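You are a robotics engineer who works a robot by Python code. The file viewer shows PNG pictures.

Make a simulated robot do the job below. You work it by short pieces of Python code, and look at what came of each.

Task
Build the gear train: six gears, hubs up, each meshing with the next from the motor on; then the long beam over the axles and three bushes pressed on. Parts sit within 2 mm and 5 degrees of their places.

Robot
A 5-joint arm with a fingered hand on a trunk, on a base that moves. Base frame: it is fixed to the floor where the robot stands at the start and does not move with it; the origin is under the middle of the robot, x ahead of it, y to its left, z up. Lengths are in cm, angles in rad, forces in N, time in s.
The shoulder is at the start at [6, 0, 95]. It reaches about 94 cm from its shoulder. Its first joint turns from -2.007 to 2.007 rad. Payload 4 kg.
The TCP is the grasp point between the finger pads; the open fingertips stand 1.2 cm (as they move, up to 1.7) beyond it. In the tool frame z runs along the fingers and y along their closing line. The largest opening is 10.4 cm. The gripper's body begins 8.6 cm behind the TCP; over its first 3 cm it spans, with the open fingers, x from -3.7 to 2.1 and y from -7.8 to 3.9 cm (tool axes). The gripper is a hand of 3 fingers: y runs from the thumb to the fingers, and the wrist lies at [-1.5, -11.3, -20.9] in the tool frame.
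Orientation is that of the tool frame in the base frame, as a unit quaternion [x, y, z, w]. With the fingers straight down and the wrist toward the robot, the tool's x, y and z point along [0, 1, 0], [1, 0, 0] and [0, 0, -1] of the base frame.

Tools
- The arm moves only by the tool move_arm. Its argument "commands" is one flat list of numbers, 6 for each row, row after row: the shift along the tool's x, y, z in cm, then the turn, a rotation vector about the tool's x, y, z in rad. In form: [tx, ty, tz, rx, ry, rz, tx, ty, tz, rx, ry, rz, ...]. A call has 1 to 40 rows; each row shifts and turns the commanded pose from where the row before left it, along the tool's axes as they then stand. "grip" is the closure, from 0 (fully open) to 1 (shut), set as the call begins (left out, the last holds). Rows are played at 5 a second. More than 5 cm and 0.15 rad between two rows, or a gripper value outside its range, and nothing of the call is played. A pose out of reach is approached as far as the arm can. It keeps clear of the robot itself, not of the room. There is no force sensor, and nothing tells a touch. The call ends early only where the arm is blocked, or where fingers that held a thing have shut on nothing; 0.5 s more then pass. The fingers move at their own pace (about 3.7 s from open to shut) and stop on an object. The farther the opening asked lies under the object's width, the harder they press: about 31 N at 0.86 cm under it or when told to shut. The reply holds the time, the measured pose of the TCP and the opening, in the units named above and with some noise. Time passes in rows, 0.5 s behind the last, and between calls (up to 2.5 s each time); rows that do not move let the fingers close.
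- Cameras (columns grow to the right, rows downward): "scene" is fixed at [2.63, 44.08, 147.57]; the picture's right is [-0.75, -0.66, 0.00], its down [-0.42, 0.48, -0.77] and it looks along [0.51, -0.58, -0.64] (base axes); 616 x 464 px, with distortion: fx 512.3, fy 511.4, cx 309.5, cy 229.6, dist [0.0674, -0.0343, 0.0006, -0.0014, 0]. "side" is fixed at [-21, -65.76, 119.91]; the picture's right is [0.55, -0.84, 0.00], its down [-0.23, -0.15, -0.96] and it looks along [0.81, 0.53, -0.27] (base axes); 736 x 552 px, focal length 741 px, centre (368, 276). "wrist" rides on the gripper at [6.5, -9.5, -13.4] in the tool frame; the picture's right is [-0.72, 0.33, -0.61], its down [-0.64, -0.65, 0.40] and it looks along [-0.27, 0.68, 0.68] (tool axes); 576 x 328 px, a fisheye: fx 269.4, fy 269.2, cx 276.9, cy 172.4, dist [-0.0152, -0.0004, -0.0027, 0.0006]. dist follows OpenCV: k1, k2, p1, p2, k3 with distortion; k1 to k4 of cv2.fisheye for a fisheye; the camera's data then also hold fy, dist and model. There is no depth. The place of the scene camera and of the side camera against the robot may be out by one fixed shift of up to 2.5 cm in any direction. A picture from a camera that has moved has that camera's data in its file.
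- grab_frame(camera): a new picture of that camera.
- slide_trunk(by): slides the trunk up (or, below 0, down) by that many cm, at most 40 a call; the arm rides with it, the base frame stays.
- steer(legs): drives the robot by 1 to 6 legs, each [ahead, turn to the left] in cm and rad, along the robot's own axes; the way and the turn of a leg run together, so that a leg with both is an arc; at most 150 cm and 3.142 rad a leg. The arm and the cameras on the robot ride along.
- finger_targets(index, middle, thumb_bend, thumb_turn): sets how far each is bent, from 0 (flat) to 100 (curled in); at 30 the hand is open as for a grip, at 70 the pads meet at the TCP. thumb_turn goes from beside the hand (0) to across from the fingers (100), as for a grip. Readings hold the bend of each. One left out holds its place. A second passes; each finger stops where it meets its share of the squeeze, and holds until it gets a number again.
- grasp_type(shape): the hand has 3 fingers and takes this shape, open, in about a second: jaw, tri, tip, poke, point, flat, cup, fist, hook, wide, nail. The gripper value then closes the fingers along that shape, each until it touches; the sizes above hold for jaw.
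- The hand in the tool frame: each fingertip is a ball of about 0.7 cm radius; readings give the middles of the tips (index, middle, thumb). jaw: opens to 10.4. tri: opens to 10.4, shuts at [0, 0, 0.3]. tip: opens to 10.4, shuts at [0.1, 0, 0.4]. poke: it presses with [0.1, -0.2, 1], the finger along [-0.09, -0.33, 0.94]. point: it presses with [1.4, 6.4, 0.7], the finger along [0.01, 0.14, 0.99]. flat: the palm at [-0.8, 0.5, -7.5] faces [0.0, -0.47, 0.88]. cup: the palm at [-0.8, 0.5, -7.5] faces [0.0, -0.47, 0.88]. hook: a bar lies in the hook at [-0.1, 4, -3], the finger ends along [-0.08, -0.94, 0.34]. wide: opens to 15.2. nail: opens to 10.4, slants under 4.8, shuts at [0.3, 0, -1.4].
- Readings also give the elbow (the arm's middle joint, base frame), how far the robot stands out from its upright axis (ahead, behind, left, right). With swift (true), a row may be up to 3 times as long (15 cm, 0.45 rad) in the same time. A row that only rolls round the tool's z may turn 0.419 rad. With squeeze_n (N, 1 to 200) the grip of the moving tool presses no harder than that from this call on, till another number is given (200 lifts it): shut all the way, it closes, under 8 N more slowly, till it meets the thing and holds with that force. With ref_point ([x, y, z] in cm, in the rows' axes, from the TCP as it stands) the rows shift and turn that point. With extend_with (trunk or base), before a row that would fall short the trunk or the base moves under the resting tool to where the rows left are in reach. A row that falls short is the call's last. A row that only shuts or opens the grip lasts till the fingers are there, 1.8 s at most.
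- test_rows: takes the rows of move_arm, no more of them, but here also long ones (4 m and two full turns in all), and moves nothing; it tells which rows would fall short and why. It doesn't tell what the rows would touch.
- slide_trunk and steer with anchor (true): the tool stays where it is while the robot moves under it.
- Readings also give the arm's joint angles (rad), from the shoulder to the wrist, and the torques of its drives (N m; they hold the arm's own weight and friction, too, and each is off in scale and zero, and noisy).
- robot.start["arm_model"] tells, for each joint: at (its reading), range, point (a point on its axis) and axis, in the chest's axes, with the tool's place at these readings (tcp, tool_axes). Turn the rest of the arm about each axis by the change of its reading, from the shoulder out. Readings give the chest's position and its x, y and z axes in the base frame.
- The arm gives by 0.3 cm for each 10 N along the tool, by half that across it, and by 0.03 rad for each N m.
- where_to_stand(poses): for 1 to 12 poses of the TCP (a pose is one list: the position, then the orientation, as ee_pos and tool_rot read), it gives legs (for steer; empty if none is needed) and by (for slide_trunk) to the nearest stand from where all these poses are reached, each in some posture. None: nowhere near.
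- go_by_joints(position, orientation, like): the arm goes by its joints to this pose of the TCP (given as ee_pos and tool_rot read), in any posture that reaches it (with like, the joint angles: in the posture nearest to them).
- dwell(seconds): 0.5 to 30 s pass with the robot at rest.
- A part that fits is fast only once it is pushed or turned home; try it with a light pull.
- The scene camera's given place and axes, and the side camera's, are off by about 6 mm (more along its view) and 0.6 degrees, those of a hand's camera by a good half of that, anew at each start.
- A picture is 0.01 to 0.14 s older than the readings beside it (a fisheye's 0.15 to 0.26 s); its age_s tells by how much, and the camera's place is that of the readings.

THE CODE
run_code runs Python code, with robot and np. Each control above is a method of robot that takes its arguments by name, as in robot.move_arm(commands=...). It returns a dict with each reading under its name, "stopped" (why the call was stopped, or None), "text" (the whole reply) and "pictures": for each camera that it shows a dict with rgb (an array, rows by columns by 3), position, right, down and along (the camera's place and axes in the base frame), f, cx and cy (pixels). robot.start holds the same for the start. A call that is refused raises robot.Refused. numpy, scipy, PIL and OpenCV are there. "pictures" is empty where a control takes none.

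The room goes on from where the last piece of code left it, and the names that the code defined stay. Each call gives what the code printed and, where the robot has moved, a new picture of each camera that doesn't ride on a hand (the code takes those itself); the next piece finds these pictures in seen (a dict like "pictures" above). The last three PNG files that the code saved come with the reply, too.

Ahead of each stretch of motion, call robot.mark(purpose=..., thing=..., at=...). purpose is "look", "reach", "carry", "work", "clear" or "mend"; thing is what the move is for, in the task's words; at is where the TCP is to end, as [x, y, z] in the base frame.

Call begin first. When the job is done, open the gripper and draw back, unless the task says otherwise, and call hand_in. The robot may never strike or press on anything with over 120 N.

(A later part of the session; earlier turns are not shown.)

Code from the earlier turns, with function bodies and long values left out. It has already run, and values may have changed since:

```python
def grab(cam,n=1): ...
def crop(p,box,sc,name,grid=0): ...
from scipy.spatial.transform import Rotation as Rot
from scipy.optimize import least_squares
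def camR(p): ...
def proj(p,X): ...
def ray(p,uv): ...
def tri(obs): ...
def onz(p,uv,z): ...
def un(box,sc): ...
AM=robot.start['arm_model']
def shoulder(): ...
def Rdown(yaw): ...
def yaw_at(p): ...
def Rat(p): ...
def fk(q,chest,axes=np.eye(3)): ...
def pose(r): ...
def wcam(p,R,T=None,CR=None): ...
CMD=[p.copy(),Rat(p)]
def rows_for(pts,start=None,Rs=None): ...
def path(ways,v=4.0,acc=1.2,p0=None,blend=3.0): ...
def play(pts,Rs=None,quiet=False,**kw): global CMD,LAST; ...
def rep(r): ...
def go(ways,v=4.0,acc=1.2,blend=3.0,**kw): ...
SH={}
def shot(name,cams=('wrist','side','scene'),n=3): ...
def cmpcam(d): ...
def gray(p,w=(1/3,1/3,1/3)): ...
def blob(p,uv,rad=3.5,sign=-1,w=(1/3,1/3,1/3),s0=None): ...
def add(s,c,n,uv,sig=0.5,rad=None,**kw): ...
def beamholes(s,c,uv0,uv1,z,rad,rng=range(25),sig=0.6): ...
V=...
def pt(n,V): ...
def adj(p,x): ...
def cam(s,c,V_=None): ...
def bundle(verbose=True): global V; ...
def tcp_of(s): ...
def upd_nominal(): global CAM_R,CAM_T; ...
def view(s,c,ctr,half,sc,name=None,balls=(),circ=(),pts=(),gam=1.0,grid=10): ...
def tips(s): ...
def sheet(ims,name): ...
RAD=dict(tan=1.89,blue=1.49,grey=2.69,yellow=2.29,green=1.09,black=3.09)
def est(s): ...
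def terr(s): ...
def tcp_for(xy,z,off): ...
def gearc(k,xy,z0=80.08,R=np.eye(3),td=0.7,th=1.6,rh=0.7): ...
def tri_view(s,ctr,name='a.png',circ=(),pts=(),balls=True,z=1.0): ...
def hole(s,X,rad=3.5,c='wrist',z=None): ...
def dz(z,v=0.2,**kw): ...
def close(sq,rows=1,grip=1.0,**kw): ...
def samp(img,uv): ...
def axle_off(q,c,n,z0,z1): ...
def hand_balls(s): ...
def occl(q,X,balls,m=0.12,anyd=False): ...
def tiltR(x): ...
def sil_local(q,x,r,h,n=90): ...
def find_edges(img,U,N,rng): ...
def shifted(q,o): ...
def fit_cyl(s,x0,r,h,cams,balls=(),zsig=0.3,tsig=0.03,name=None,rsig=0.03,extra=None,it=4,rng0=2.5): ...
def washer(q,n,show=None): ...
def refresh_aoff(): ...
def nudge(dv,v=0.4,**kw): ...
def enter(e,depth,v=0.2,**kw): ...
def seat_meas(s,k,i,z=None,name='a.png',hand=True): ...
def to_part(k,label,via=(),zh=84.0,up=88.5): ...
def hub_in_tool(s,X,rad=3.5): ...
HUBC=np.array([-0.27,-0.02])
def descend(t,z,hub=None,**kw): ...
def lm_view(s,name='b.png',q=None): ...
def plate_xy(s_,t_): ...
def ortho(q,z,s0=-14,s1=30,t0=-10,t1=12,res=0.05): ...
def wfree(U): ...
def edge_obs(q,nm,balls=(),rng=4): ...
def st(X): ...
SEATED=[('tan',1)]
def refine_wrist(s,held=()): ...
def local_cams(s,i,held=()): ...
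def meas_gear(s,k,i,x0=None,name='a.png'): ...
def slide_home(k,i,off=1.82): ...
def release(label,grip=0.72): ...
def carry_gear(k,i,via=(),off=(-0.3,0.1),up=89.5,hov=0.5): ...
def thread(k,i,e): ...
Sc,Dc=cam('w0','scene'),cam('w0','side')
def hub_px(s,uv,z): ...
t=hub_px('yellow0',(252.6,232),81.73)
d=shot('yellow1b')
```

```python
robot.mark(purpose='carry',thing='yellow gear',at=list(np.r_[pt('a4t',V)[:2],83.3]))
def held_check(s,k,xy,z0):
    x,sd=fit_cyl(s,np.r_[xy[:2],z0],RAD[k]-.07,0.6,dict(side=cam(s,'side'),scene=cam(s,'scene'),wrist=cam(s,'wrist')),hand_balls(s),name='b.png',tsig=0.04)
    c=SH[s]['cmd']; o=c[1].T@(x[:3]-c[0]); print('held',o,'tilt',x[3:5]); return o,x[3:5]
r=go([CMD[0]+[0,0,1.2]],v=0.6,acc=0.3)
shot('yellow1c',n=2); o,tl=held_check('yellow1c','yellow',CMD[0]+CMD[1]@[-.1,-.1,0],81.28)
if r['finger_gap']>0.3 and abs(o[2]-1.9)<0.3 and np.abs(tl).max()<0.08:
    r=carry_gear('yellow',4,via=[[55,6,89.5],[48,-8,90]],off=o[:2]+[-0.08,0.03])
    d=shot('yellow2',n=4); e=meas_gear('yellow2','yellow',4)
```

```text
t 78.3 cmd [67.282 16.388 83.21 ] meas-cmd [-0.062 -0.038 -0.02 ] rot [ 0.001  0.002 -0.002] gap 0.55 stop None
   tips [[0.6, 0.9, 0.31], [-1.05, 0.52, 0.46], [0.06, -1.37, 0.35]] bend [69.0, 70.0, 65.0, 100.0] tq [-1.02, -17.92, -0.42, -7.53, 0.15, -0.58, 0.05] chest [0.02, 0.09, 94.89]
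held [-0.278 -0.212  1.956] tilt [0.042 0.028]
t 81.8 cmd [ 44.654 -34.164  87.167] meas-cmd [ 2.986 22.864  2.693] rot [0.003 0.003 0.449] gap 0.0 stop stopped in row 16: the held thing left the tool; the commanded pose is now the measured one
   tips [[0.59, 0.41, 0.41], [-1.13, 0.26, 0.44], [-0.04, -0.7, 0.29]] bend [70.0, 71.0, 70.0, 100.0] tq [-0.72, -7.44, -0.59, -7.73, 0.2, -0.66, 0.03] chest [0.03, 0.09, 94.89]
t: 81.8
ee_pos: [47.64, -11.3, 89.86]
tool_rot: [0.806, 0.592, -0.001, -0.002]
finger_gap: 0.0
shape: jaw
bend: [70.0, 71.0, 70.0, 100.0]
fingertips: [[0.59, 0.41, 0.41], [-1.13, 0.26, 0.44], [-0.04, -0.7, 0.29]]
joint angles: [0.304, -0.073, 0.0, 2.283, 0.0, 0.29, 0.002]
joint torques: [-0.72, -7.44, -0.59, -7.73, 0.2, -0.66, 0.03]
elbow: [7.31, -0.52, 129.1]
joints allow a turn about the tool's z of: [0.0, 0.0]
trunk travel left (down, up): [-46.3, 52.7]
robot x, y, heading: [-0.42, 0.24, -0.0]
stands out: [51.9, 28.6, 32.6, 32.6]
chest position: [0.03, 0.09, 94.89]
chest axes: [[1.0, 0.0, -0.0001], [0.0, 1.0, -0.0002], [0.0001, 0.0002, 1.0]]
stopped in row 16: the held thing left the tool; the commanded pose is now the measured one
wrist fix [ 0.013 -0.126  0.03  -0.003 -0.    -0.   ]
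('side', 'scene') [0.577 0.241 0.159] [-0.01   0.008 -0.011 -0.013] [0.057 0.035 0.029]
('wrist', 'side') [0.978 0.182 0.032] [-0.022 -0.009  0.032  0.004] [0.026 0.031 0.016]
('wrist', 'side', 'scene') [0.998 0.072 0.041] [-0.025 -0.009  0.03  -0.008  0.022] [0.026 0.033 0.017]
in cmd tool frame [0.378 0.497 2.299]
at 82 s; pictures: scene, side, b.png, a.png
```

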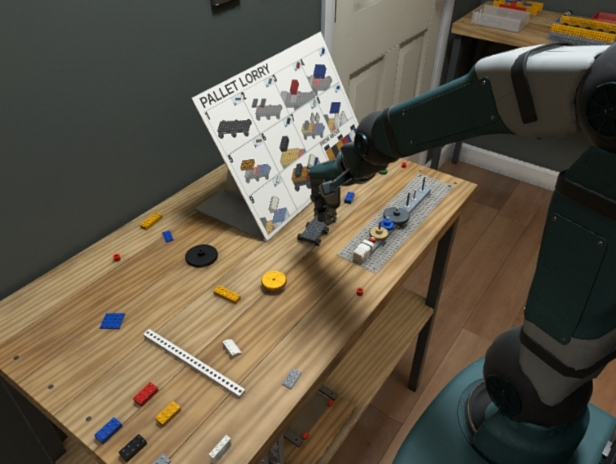

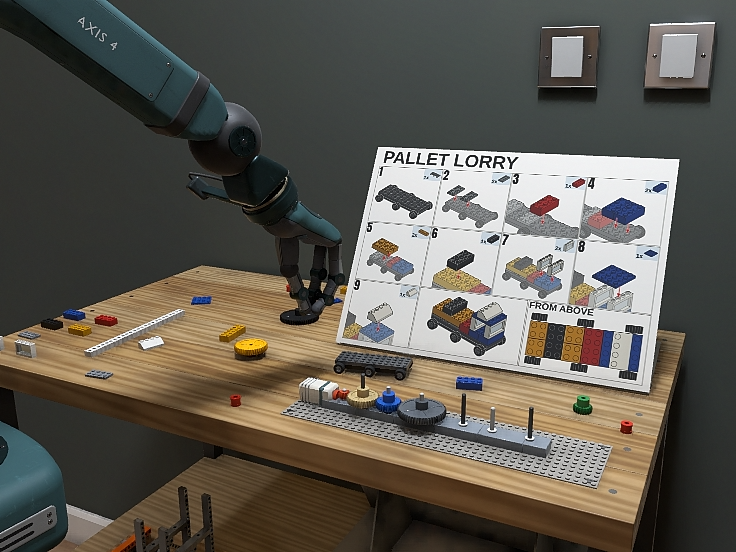

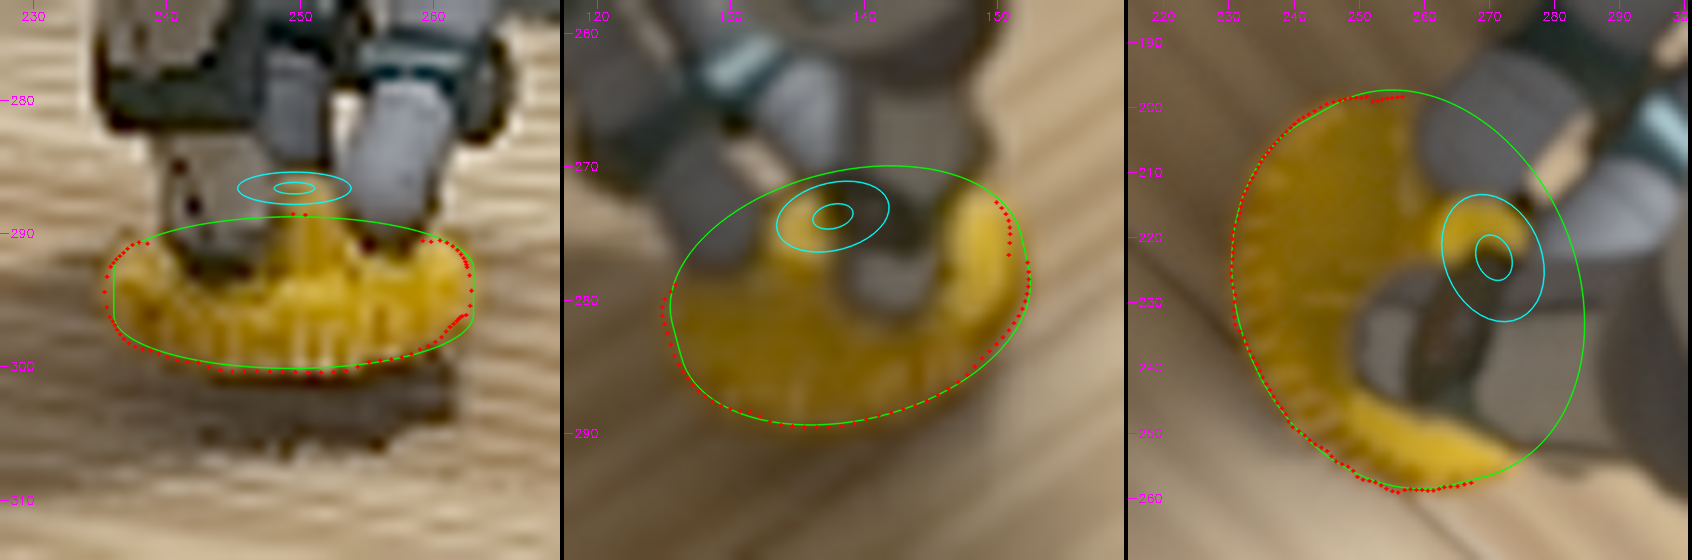

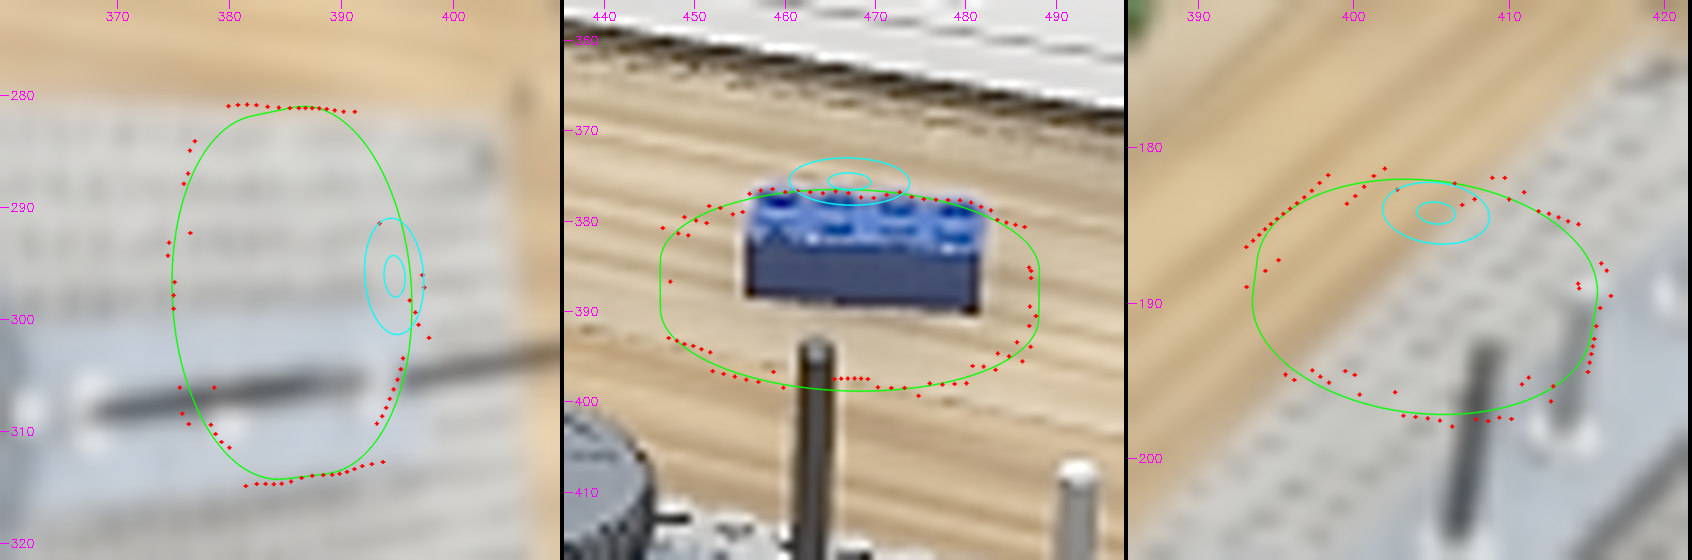

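```python
r=robot.dwell(seconds=0.8); LAST=r
p,R=pose(r); CMD=[p.copy(),Rat(p)]; rep(r)
d=shot('drop',n=4)
X,e_=tri([(cam('drop','scene'),(273.5,280)),(cam('drop','side'),(250.5,345))]); print(X,e_)
tri_view('drop',X,balls=False)
crop(d['wrist'],(0,0,440,328),3,'b.png',20)
```

```text
t 82.5 cmd [ 47.63 -11.34  89.86] meas-cmd [0. 0. 0.] rot [ 0.     0.003 -0.003] gap 0.0 stop None
   tips [[0.59, 0.41, 0.41], [-1.06, 0.16, 0.32], [-0.02, -0.6, 0.25]] bend [70.0, 71.0, 71.0, 100.0] tq [-1.11, -7.66, -0.45, -7.46, 0.18, -0.56, 0.03] chest [0.02, 0.09, 94.89]
[49.549  0.293 81.467] [0.04825918297588394, 0.04825918297588469]
at 83 s; pictures: scene, side, a.png, b.png
```

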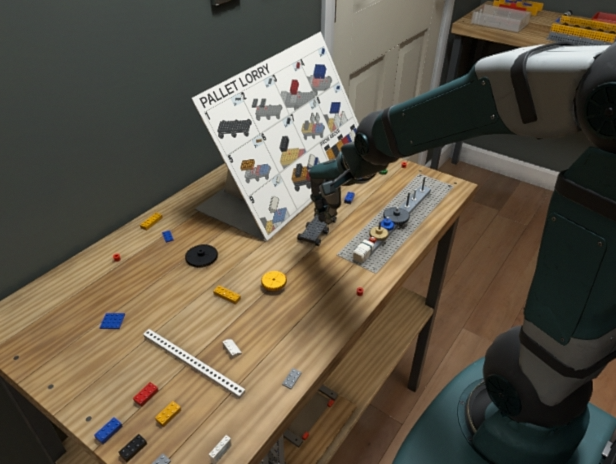

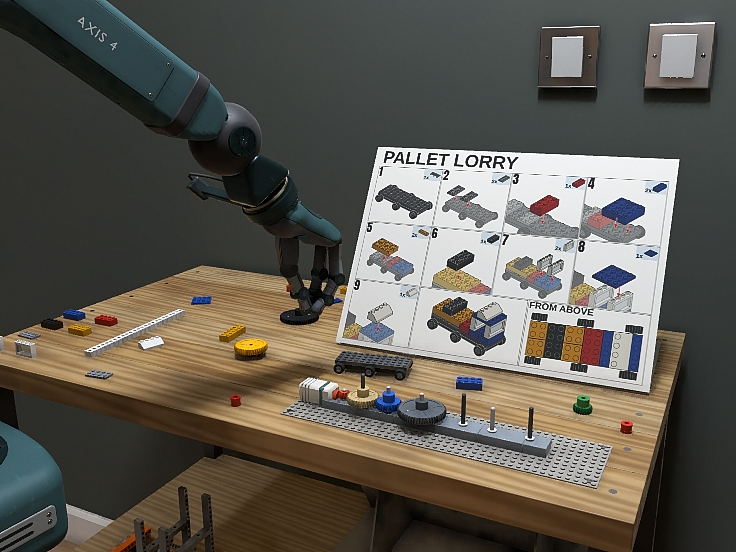

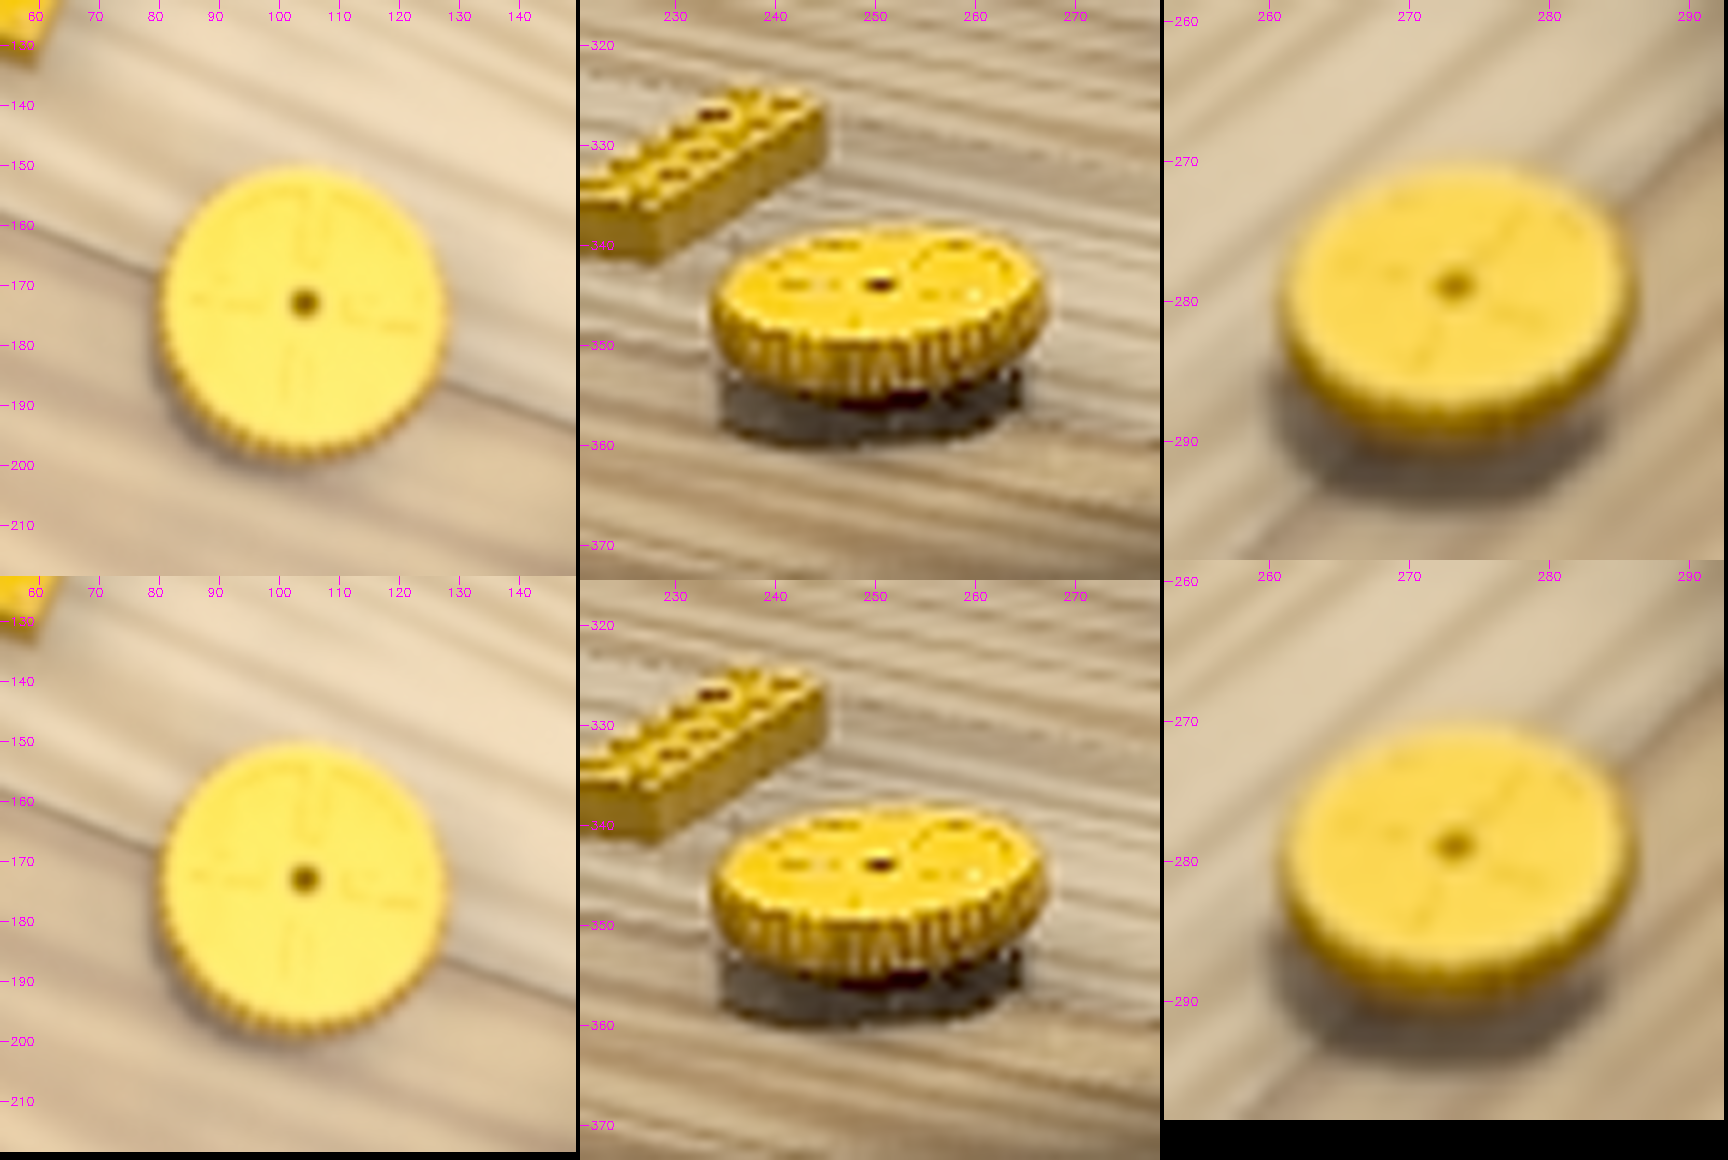

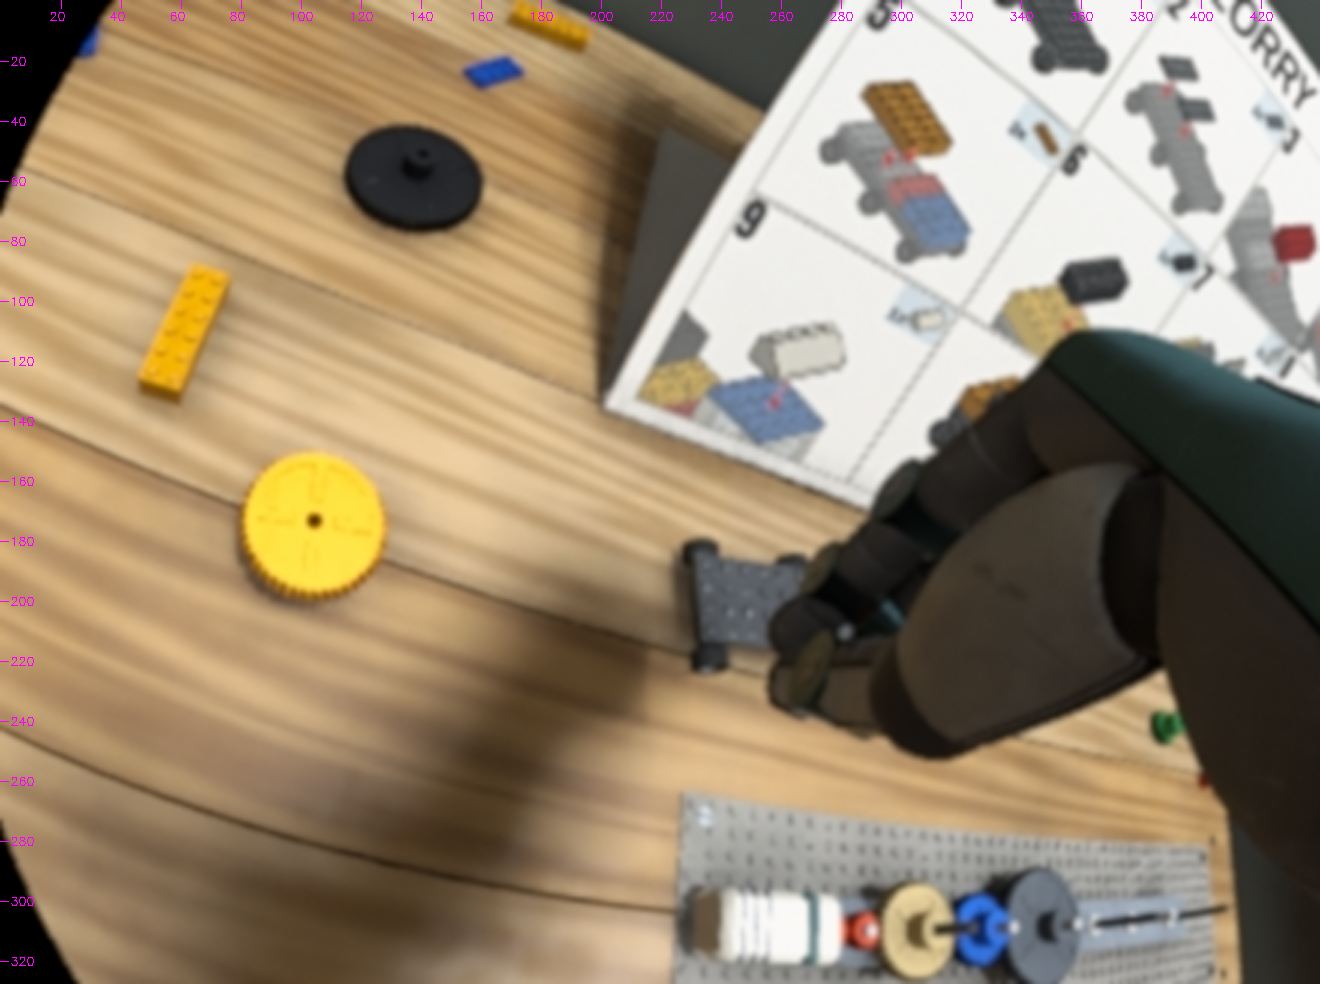

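```python
TA=np.array(AM['tool_axes']); WR=TA@(np.array(AM['point'][5])-AM['tcp']); AXR=TA@np.array(AM['axis'][6]); AXR[0]=0; AXR/=np.linalg.norm(AXR); WR[0]=-1.5; print(WR,AXR)
def Rgen(p,dn):
    dn=np.array(dn,float); dn/=np.linalg.norm(dn); ex=AXR-(AXR@dn)*dn; ex/=np.linalg.norm(ex); ez=-dn; R0=np.array([ex,np.cross(ez,ex),ez])
    lat=-(R0@WR)[1]; v=np.array(p[:2])-shoulder(); al=np.arctan2(v[1],v[0])-np.arcsin(lat/np.linalg.norm(v))
    return Rot.from_rotvec([0,0,al]).as_matrix()@R0
def ik(p,R,chest=(0,0,94.9)):
    def f(x):
        pf,Rf=fk([x[0],x[1],0,x[2],0,x[3],x[4]],chest); return np.r_[pf-p,20*Rot.from_matrix(Rf@R.T).as_rotvec()]
    s=least_squares(f,[0,.2,2,0,0]); return s.x,round(s.cost,5)
def dtilt(th,ph=0): return np.array([np.sin(th)*np.cos(ph),np.sin(ph),np.cos(th)*np.cos(ph)])
d=SH['drop']; obs=[(cam('drop',c),blob(d[c],u,rad)) for c,u,rad in(('wrist',(104,173),4),('side',(250.5,344),1.8),('scene',(273.3,279),2.2))]
YF,e_=tri(obs); print(YF,e_)
print(np.abs(Rgen(YF,[0,0,1])-Rat(YF)).max())
for ch in(0,-8,15,22):
    for nm,p,dn in(('pick',YF,dtilt(.7)),('mid',YF+[0,0,2],dtilt(0)),('rel',YF+[0,0,.8],dtilt(-1.31,.08)),('relfar',np.array([67,15,82.4]),dtilt(-1.31,.08))):
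        print(ch,nm,*ik(p,Rgen(p,dn),(0,0,94.9+ch)))
for n,uv in dict(ybrick1=(214,290),ybrick2=(239,298),white=(232,347),greyplate=(291,378),lorry1=(298,237),lorry2=(317,244),blueplate=(112,320),blue2=(167,236),red=(146,393)).items(): print(n,onz(Sc,uv,80.7))
```

```text
[ -1.5   -11.35  -20.921] [0.    0.602 0.799]
[49.525  0.183 81.591] [0.12966712053498025, 0.04506611581865662, 0.10884062201428271]
3.469446951953614e-18
0 pick [-0.05   0.101  2.56  -0.434 -0.951] 2e-05
0 mid [ 0.031  0.061  2.354  0.08  -0.   ] 2e-05
0 rel [ 0.08   0.501  2.725 -1.4    1.477] 3e-05
0 relfar [-0.183  0.667  2.123 -0.964  1.477] 2e-05
-8 pick [-0.05  -0.134  2.492 -0.13  -0.951] 2e-05
-8 mid [ 0.031 -0.093  2.251  0.338 -0.   ] 2e-05
-8 rel [ 0.08   0.098  2.767 -1.038  1.477] 3e-05
-8 relfar [-0.183  0.454  2.149 -0.776  1.477] 2e-05
15 pick [-0.05   0.673  2.496 -0.941 -0.951] 1e-05
15 mid [ 0.031  0.501  2.385 -0.39  -0.   ] 1e-05
15 rel [ 0.08   1.137  2.455 -1.765  1.477] 2e-05
15 relfar [-0.183  1.098  1.93  -1.201  1.477] 1e-05
22 pick [-0.05   0.933  2.388 -1.093 -0.951] 1e-05
22 mid [ 0.031  0.736  2.325 -0.565 -0.   ] 1e-05
22 rel [ 0.08   1.366  2.274 -1.813  1.477] 2e-05
22 relfar [-0.183  1.3    1.779 -1.252  1.477] 1e-05
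ybrick1 [56.081  8.525 80.7  ]
ybrick2 [51.398  6.895 80.7  ]
white [44.447 14.636 80.7  ]
greyplate [33.662 12.574 80.7  ]
lorry1 [ 54.924 -11.96   80.7  ]
lorry2 [ 50.734 -12.889  80.7  ]
blueplate [63.245 23.964 80.7  ]
blue2 [74.311  5.11  80.7  ]
red [47.547 28.179 80.7  ]
at 83 s; pictures: none, as the robot has not moved
```

```python
YF2,e_=tri(obs[1:]); print(YF2,e_)
YC=np.r_[(onz(*obs[0],81.68)+onz(*obs[2],81.68))[:2]/2,81.33]; print(YC,onz(*obs[0],81.68),onz(*obs[2],81.68))
TH=0.63; dP=dtilt(TH); eP=np.array([-np.cos(TH),0,np.sin(TH)]); GC=0.21*dP+0.36*eP+np.array([0,-0.05,0]); print(GC)
def tcp_gen(X,loc,dn):
    p=np.array(X,float)
    for i in range(5): p=X-Rgen(p,dn)@loc
    return p
def sm(u): u=np.clip(u,0,1); return u*u*(3-2*u)
gP=tcp_gen(YC,GC,dP)
pts=path([gP+[0,0,6],gP+[0,0,2.5]],1.8,0.8); n=len(pts); Rs=[Rgen(p,dtilt(TH*sm((i+1)/(n-1)))) for i,p in enumerate(pts)]
rows,end=rows_for(pts+[gP],Rs=Rs+[Rgen(gP,dP)]); print(n,np.abs(np.reshape(rows,(-1,6))).max(0))
gR=np.array([68,18.5,82.7]); pts2=path([gP+[0,0,2],[59,1.5,85],[62,11,85],gR+[0,0,1],gR],2,0.8,p0=gP); n2=len(pts2)
Rs2=[Rgen(p,dtilt(TH+(-1.33-TH)*(i+1)/n2,0.06*(i+1)/n2)) for i,p in enumerate(pts2)]
rows2,_=rows_for(pts2,start=end,Rs=Rs2)
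print(n2,robot.test_rows(commands=rows+rows2)['text'])
```

```text
[49.587  0.267 81.6  ] [0.01768616432047544, 0.0176861643204823]
[49.475  0.187 81.33 ] [49.401  0.066 81.68 ] [49.549  0.308 81.68 ]
[-0.167 -0.05   0.382]
11 [1.663 0.946 2.02  0.054 0.093 0.154]
18 every row is in reach
fingertips at the last pose, as now bent (base frame): [[68.9, 18.4, 83.2], [68.3, 18.2, 81.6], [67.8, 18.8, 82.8]]
at 83 s; pictures: scene, side
```

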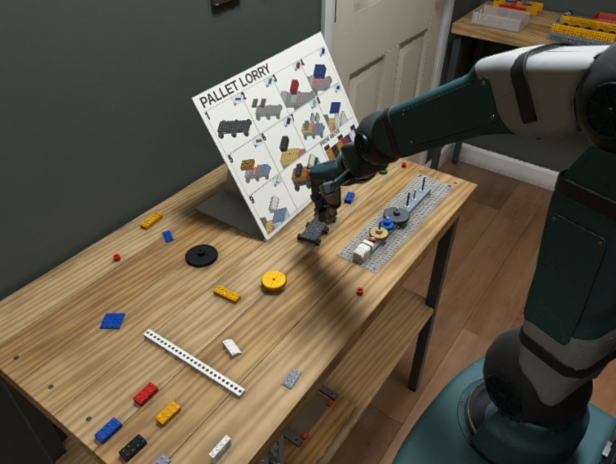

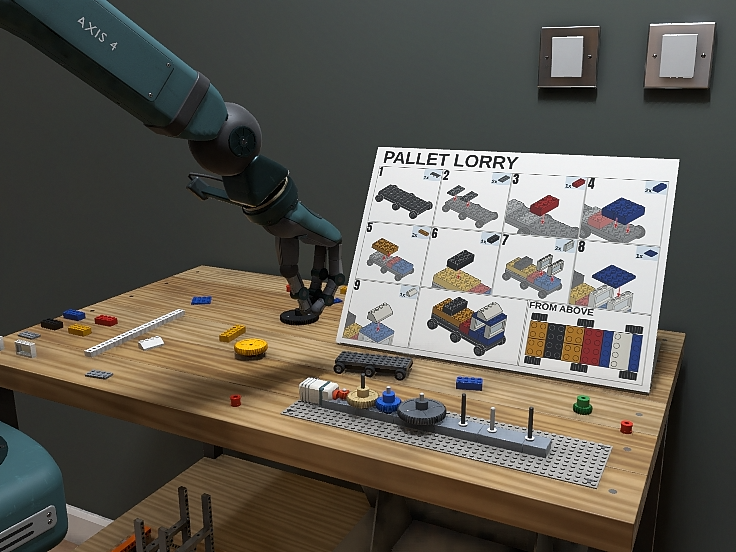

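```python
x,sd=fit_cyl('drop',np.r_[YF2[:2],81.03],RAD['yellow']-.07,0.6,dict(side=cam('drop','side'),scene=cam('drop','scene'))); print(x)
YC=np.r_[(x[:2]+YF2[:2])/2,81.32]; gP=tcp_gen(YC,GC,dP)
def check_rows(pts,Rs):
    rows,_=rows_for(pts,Rs=Rs); a=np.reshape(rows,(-1,6)); print(len(a),'rows, max',np.linalg.norm(a[:,:3],axis=1).max().round(2),np.linalg.norm(a[:,3:],axis=1).max().round(3))
_play=play
def play(pts,Rs=None,**kw):
    global CMD
    r=_play(pts,Rs=Rs,**kw)
    if r['stopped']:
        CMD=list(pose(r)); raise RuntimeError('stopped: '+r['stopped'])
    return r
robot.mark(purpose='mend',thing='yellow gear',at=list(gP))
pts=path([gP+[0,0,6],gP+[0,0,2.0]],1.5,0.8); n=len(pts); Rs=[Rgen(p,dtilt(TH*min(1,(i+0.5)/(n-2)))) for i,p in enumerate(pts)]
check_rows(pts,Rs)
r=play(pts+[pts[-1]],Rs+[Rs[-1]],grip=0.42,squeeze_n=4)
d=shot('fl0'); print(terr('fl0'),r['joint angles'])
YCIRC=[(YC+[0,0,z],2.25) for z in(-.33,.33)]
tri_view('fl0',YC+[0,0,1],circ=YCIRC,z=0.7)
```

```text
[49.557  0.249 81.011  0.018 -0.008  0.002 -0.047]
13 rows, max 1.37 0.127
t 85.5 cmd [49.373  0.562 83.53 ] meas-cmd [ 0.107 -0.072  0.07 ] rot [ 0.003  0.002 -0.005] gap 5.93 stop None
   tips [[0.6, 3.7, 0.37], [-1.16, 3.63, 0.39], [-0.02, -3.82, 0.4]] bend [47.0, 47.0, 47.0, 100.0] tq [-0.68, -8.1, -0.56, -5.96, 0.18, -0.69, 0.0] chest [0.04, 0.09, 94.89]
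[-0.275 -0.04   0.038] [-0.051, 0.03, 0.0, 2.515, 0.0, -0.267, -0.876]
at 86 s; pictures: scene, side, a.png
```

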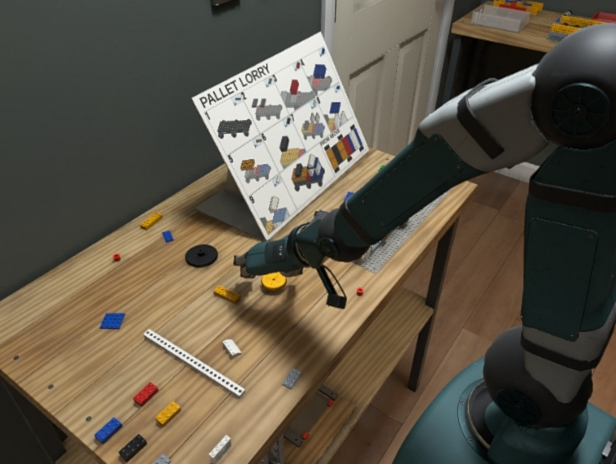

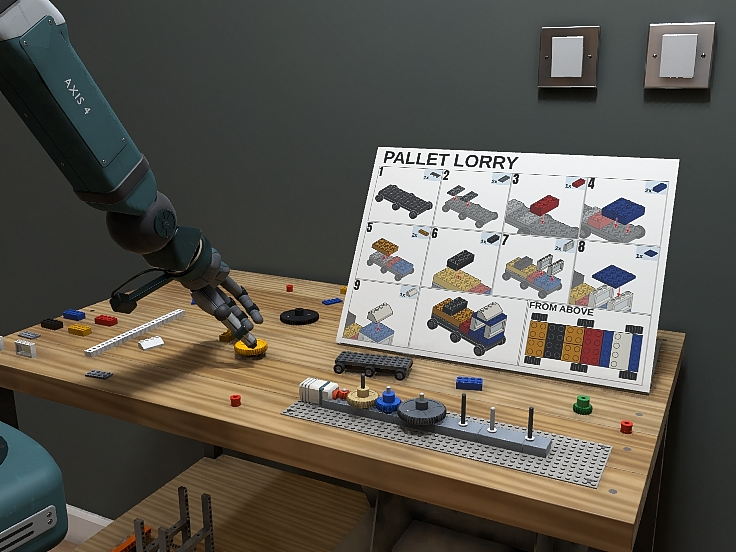

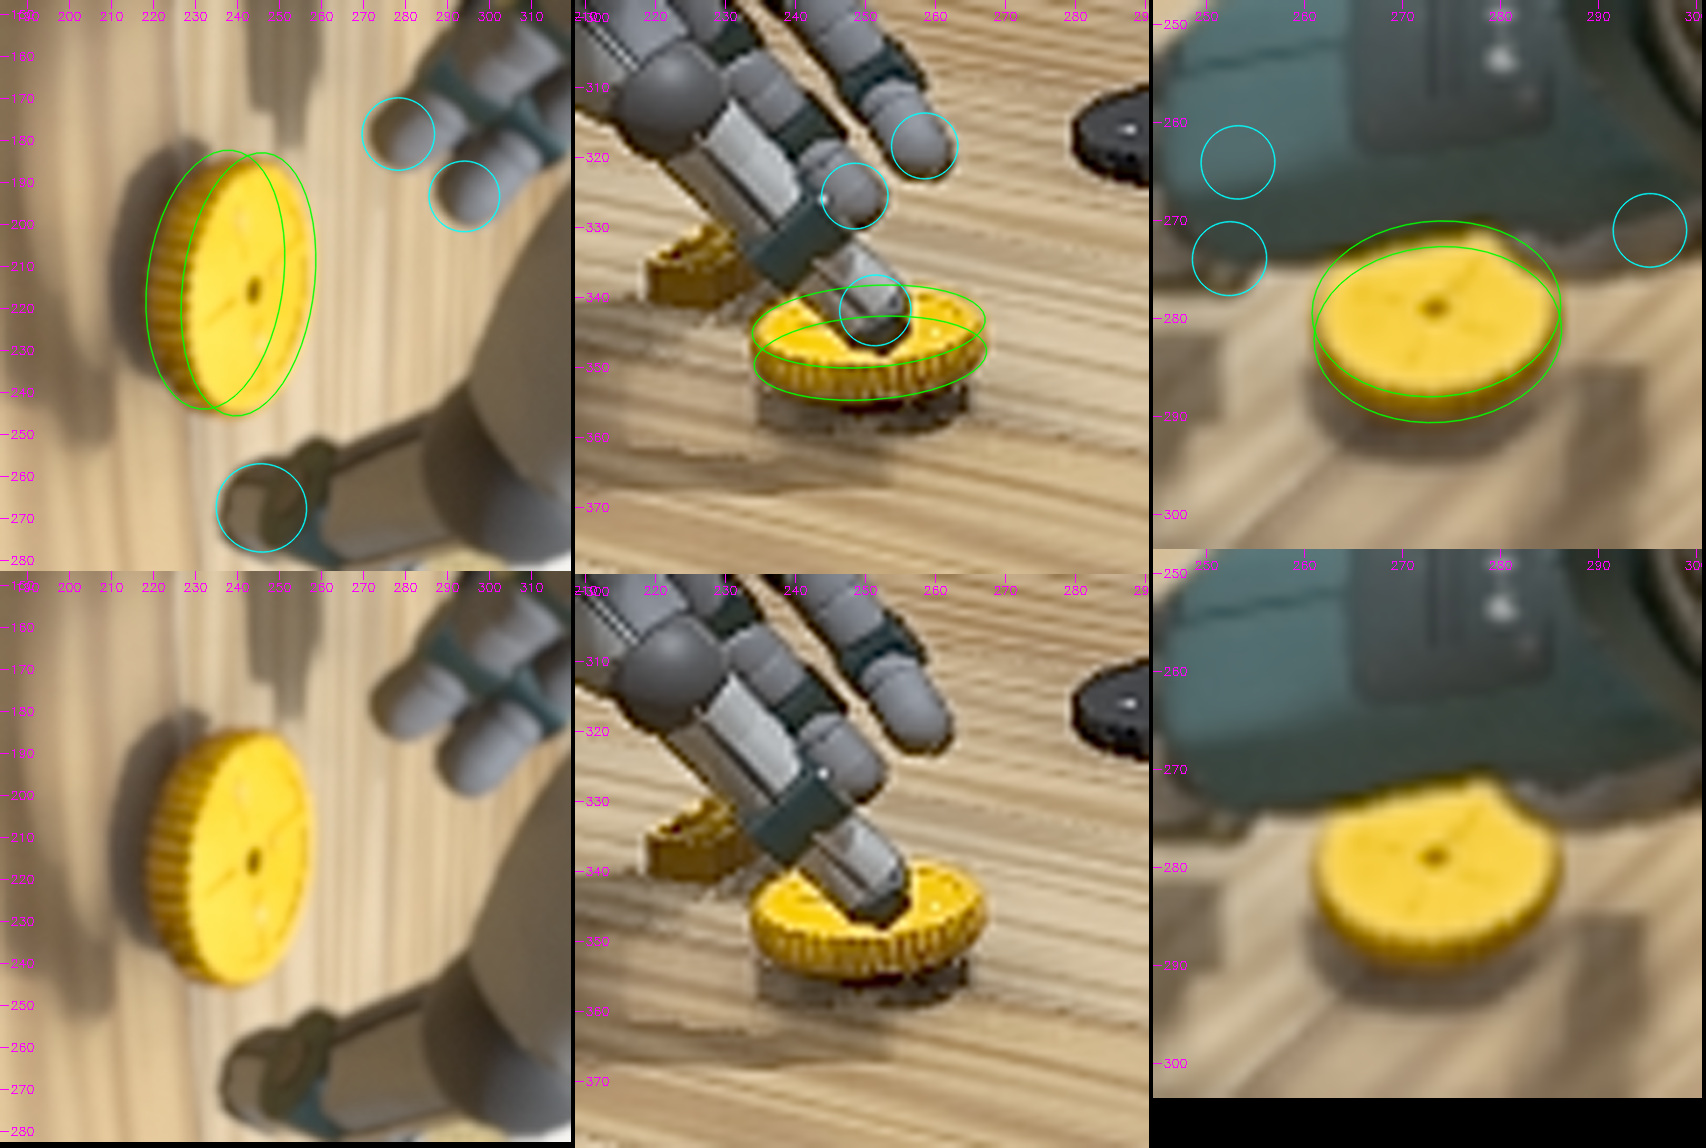

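```python
p1,R1=tcp_of('fl0'); p2,_=est('fl0'); print(p1-CMD[0],p2-CMD[0])
err=(p1+p2)/2-CMD[0]
g=gP-err*[0.9,0.9,0.7]
pts=path([g+[0,0,1.3],g],0.5,0.3,blend=0.4); pts+=[pts[-1]]
r=play(pts,[Rgen(p,dP) for p in pts])
d=shot('fl1'); print(terr('fl1'),r['joint angles'])
Rr=CMD[1]; B=np.array([Rr@eP,Rr[:,1],[0,0,1]]); print('tips rel gear (e,y,up)\n',(tips('fl1')-YC)@B.T)
tri_view('fl1',YC,circ=YCIRC,z=0.8)
```

```text
[ 0.155 -0.349  0.193] [ 0.131 -0.211  0.132]
t 87.1 cmd [49.244  0.814 81.416] meas-cmd [-0.024 -0.144  0.074] rot [ 0.005  0.002 -0.008] gap 5.93 stop None
   tips [[0.6, 3.7, 0.37], [-1.16, 3.63, 0.39], [-0.02, -3.82, 0.4]] bend [47.0, 47.0, 47.0, 100.0] tq [-1.36, -8.15, -0.51, -4.85, 0.2, -0.59, 0.08] chest [0.01, 0.09, 94.89]
[-0.185 -0.207  0.021] [-0.056, 0.091, 0.0, 2.534, 0.0, -0.349, -0.873]
tips rel gear (e,y,up)
 [[-0.643  3.525 -0.438]
 [ 0.797  3.442  0.574]
 [-0.182 -3.999 -0.112]]
at 87 s; pictures: scene, side, a.png
```

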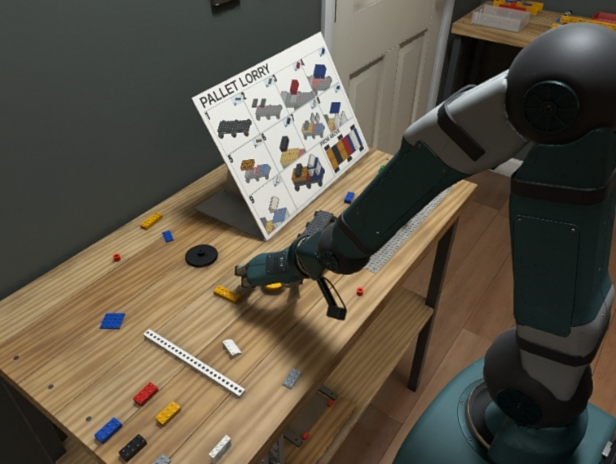

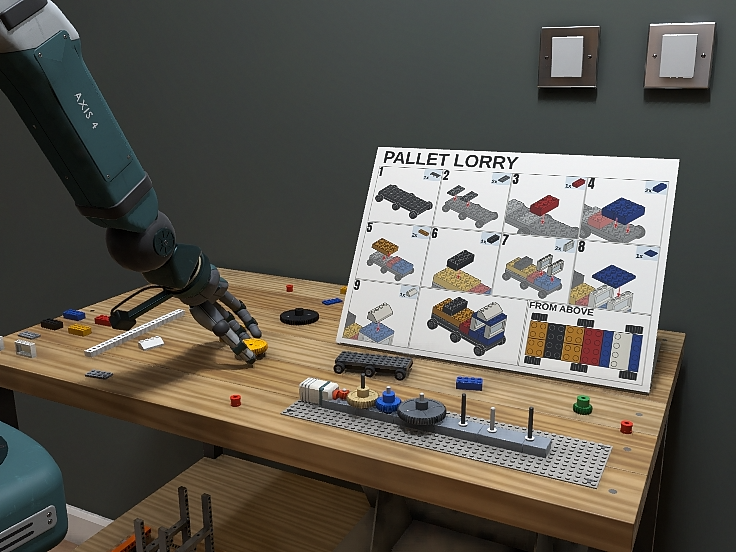

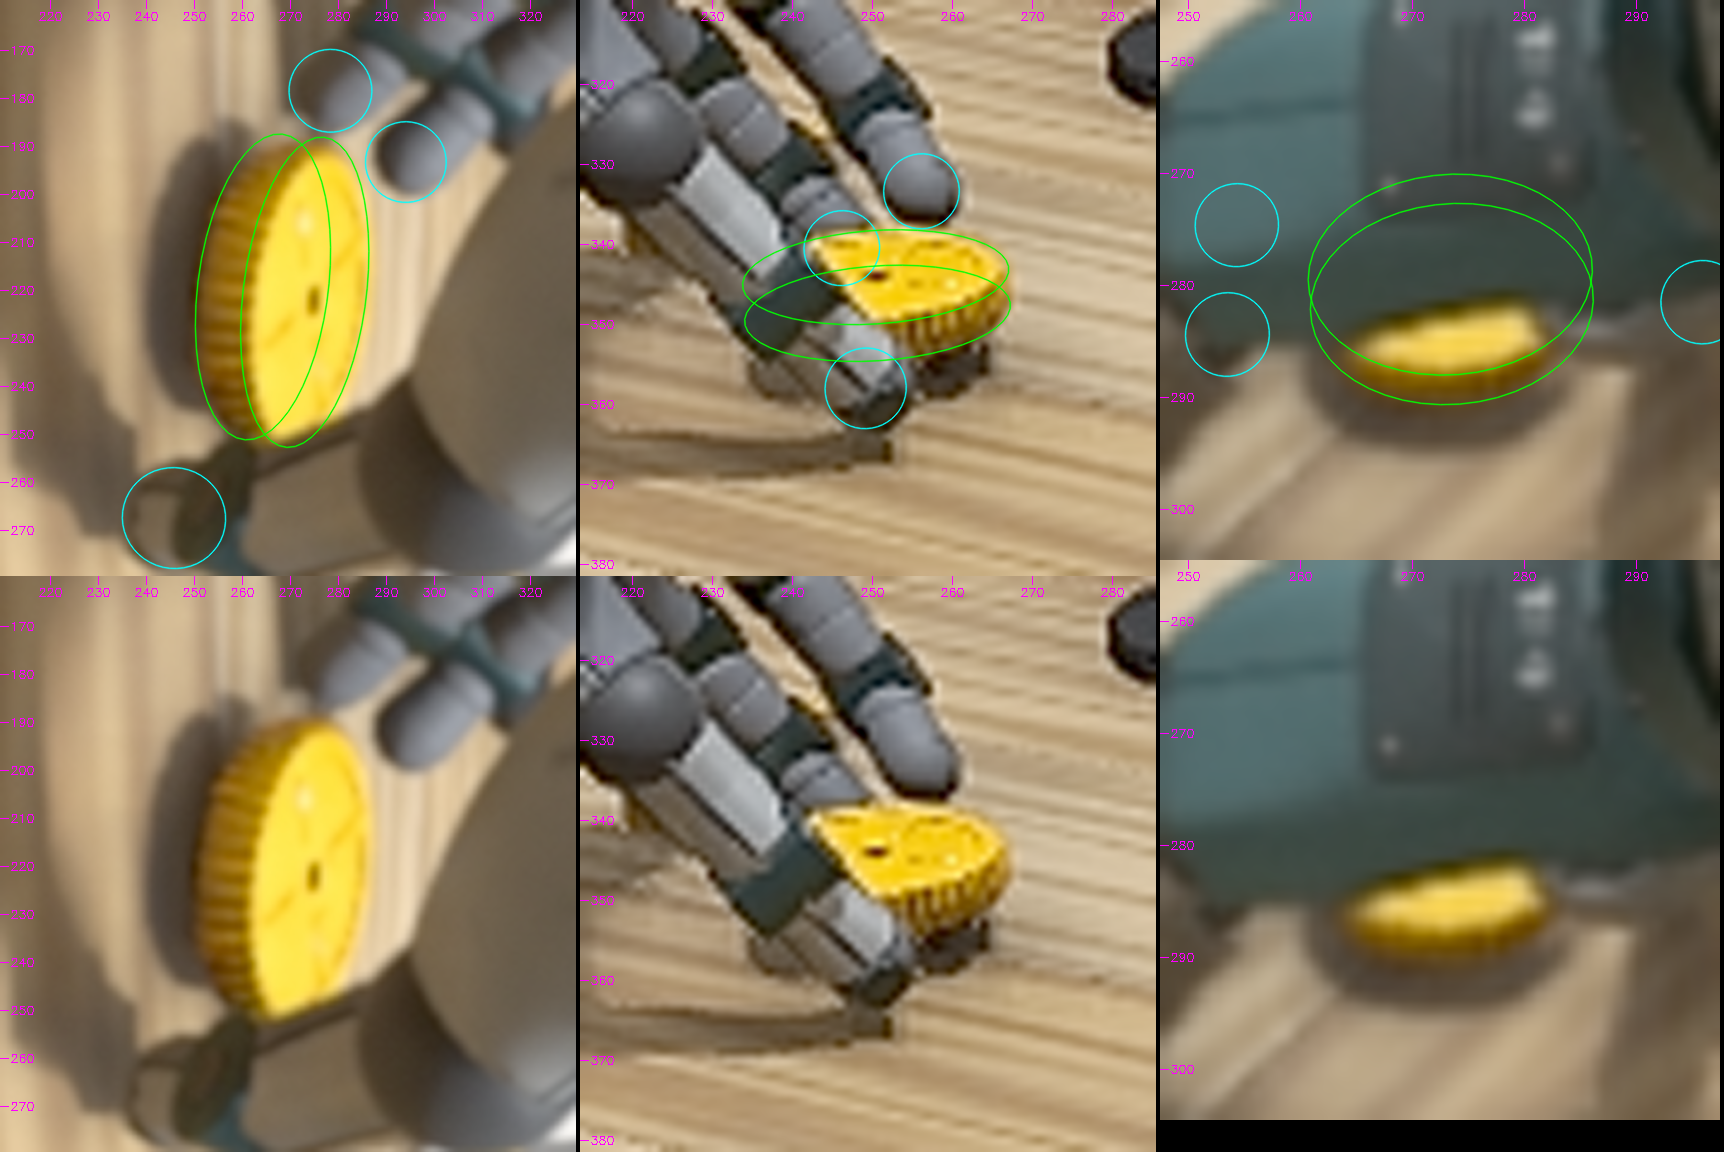

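```python
p=CMD[0]+0.1*CMD[1][:,1]; pts=[p]*6
r=play(pts,[Rgen(p,dP)]*6,grip=1.0,squeeze_n=4)
d=shot('fl2'); print('tips rel gear (e,y,up)\n',(tips('fl2')-YC)@B.T)
tri_view('fl2',YC,circ=YCIRC,z=0.8)
```

```text
t 88.6 cmd [49.319  0.88  81.416] meas-cmd [ 0.101 -0.08   0.104] rot [ 0.004  0.004 -0.005] gap 3.94 stop None
   tips [[0.6, 2.57, 0.38], [-1.1, 2.71, 0.42], [-0.04, -2.96, 0.3]] bend [55.0, 55.0, 54.0, 100.0] tq [-0.94, -8.0, -0.64, -5.25, 0.2, -0.47, 0.03] chest [0.02, 0.09, 94.89]
tips rel gear (e,y,up)
 [[-0.686  2.515 -0.515]
 [ 0.718  2.649  0.446]
 [-0.235 -3.017 -0.077]]
at 89 s; pictures: scene, side, a.png
```

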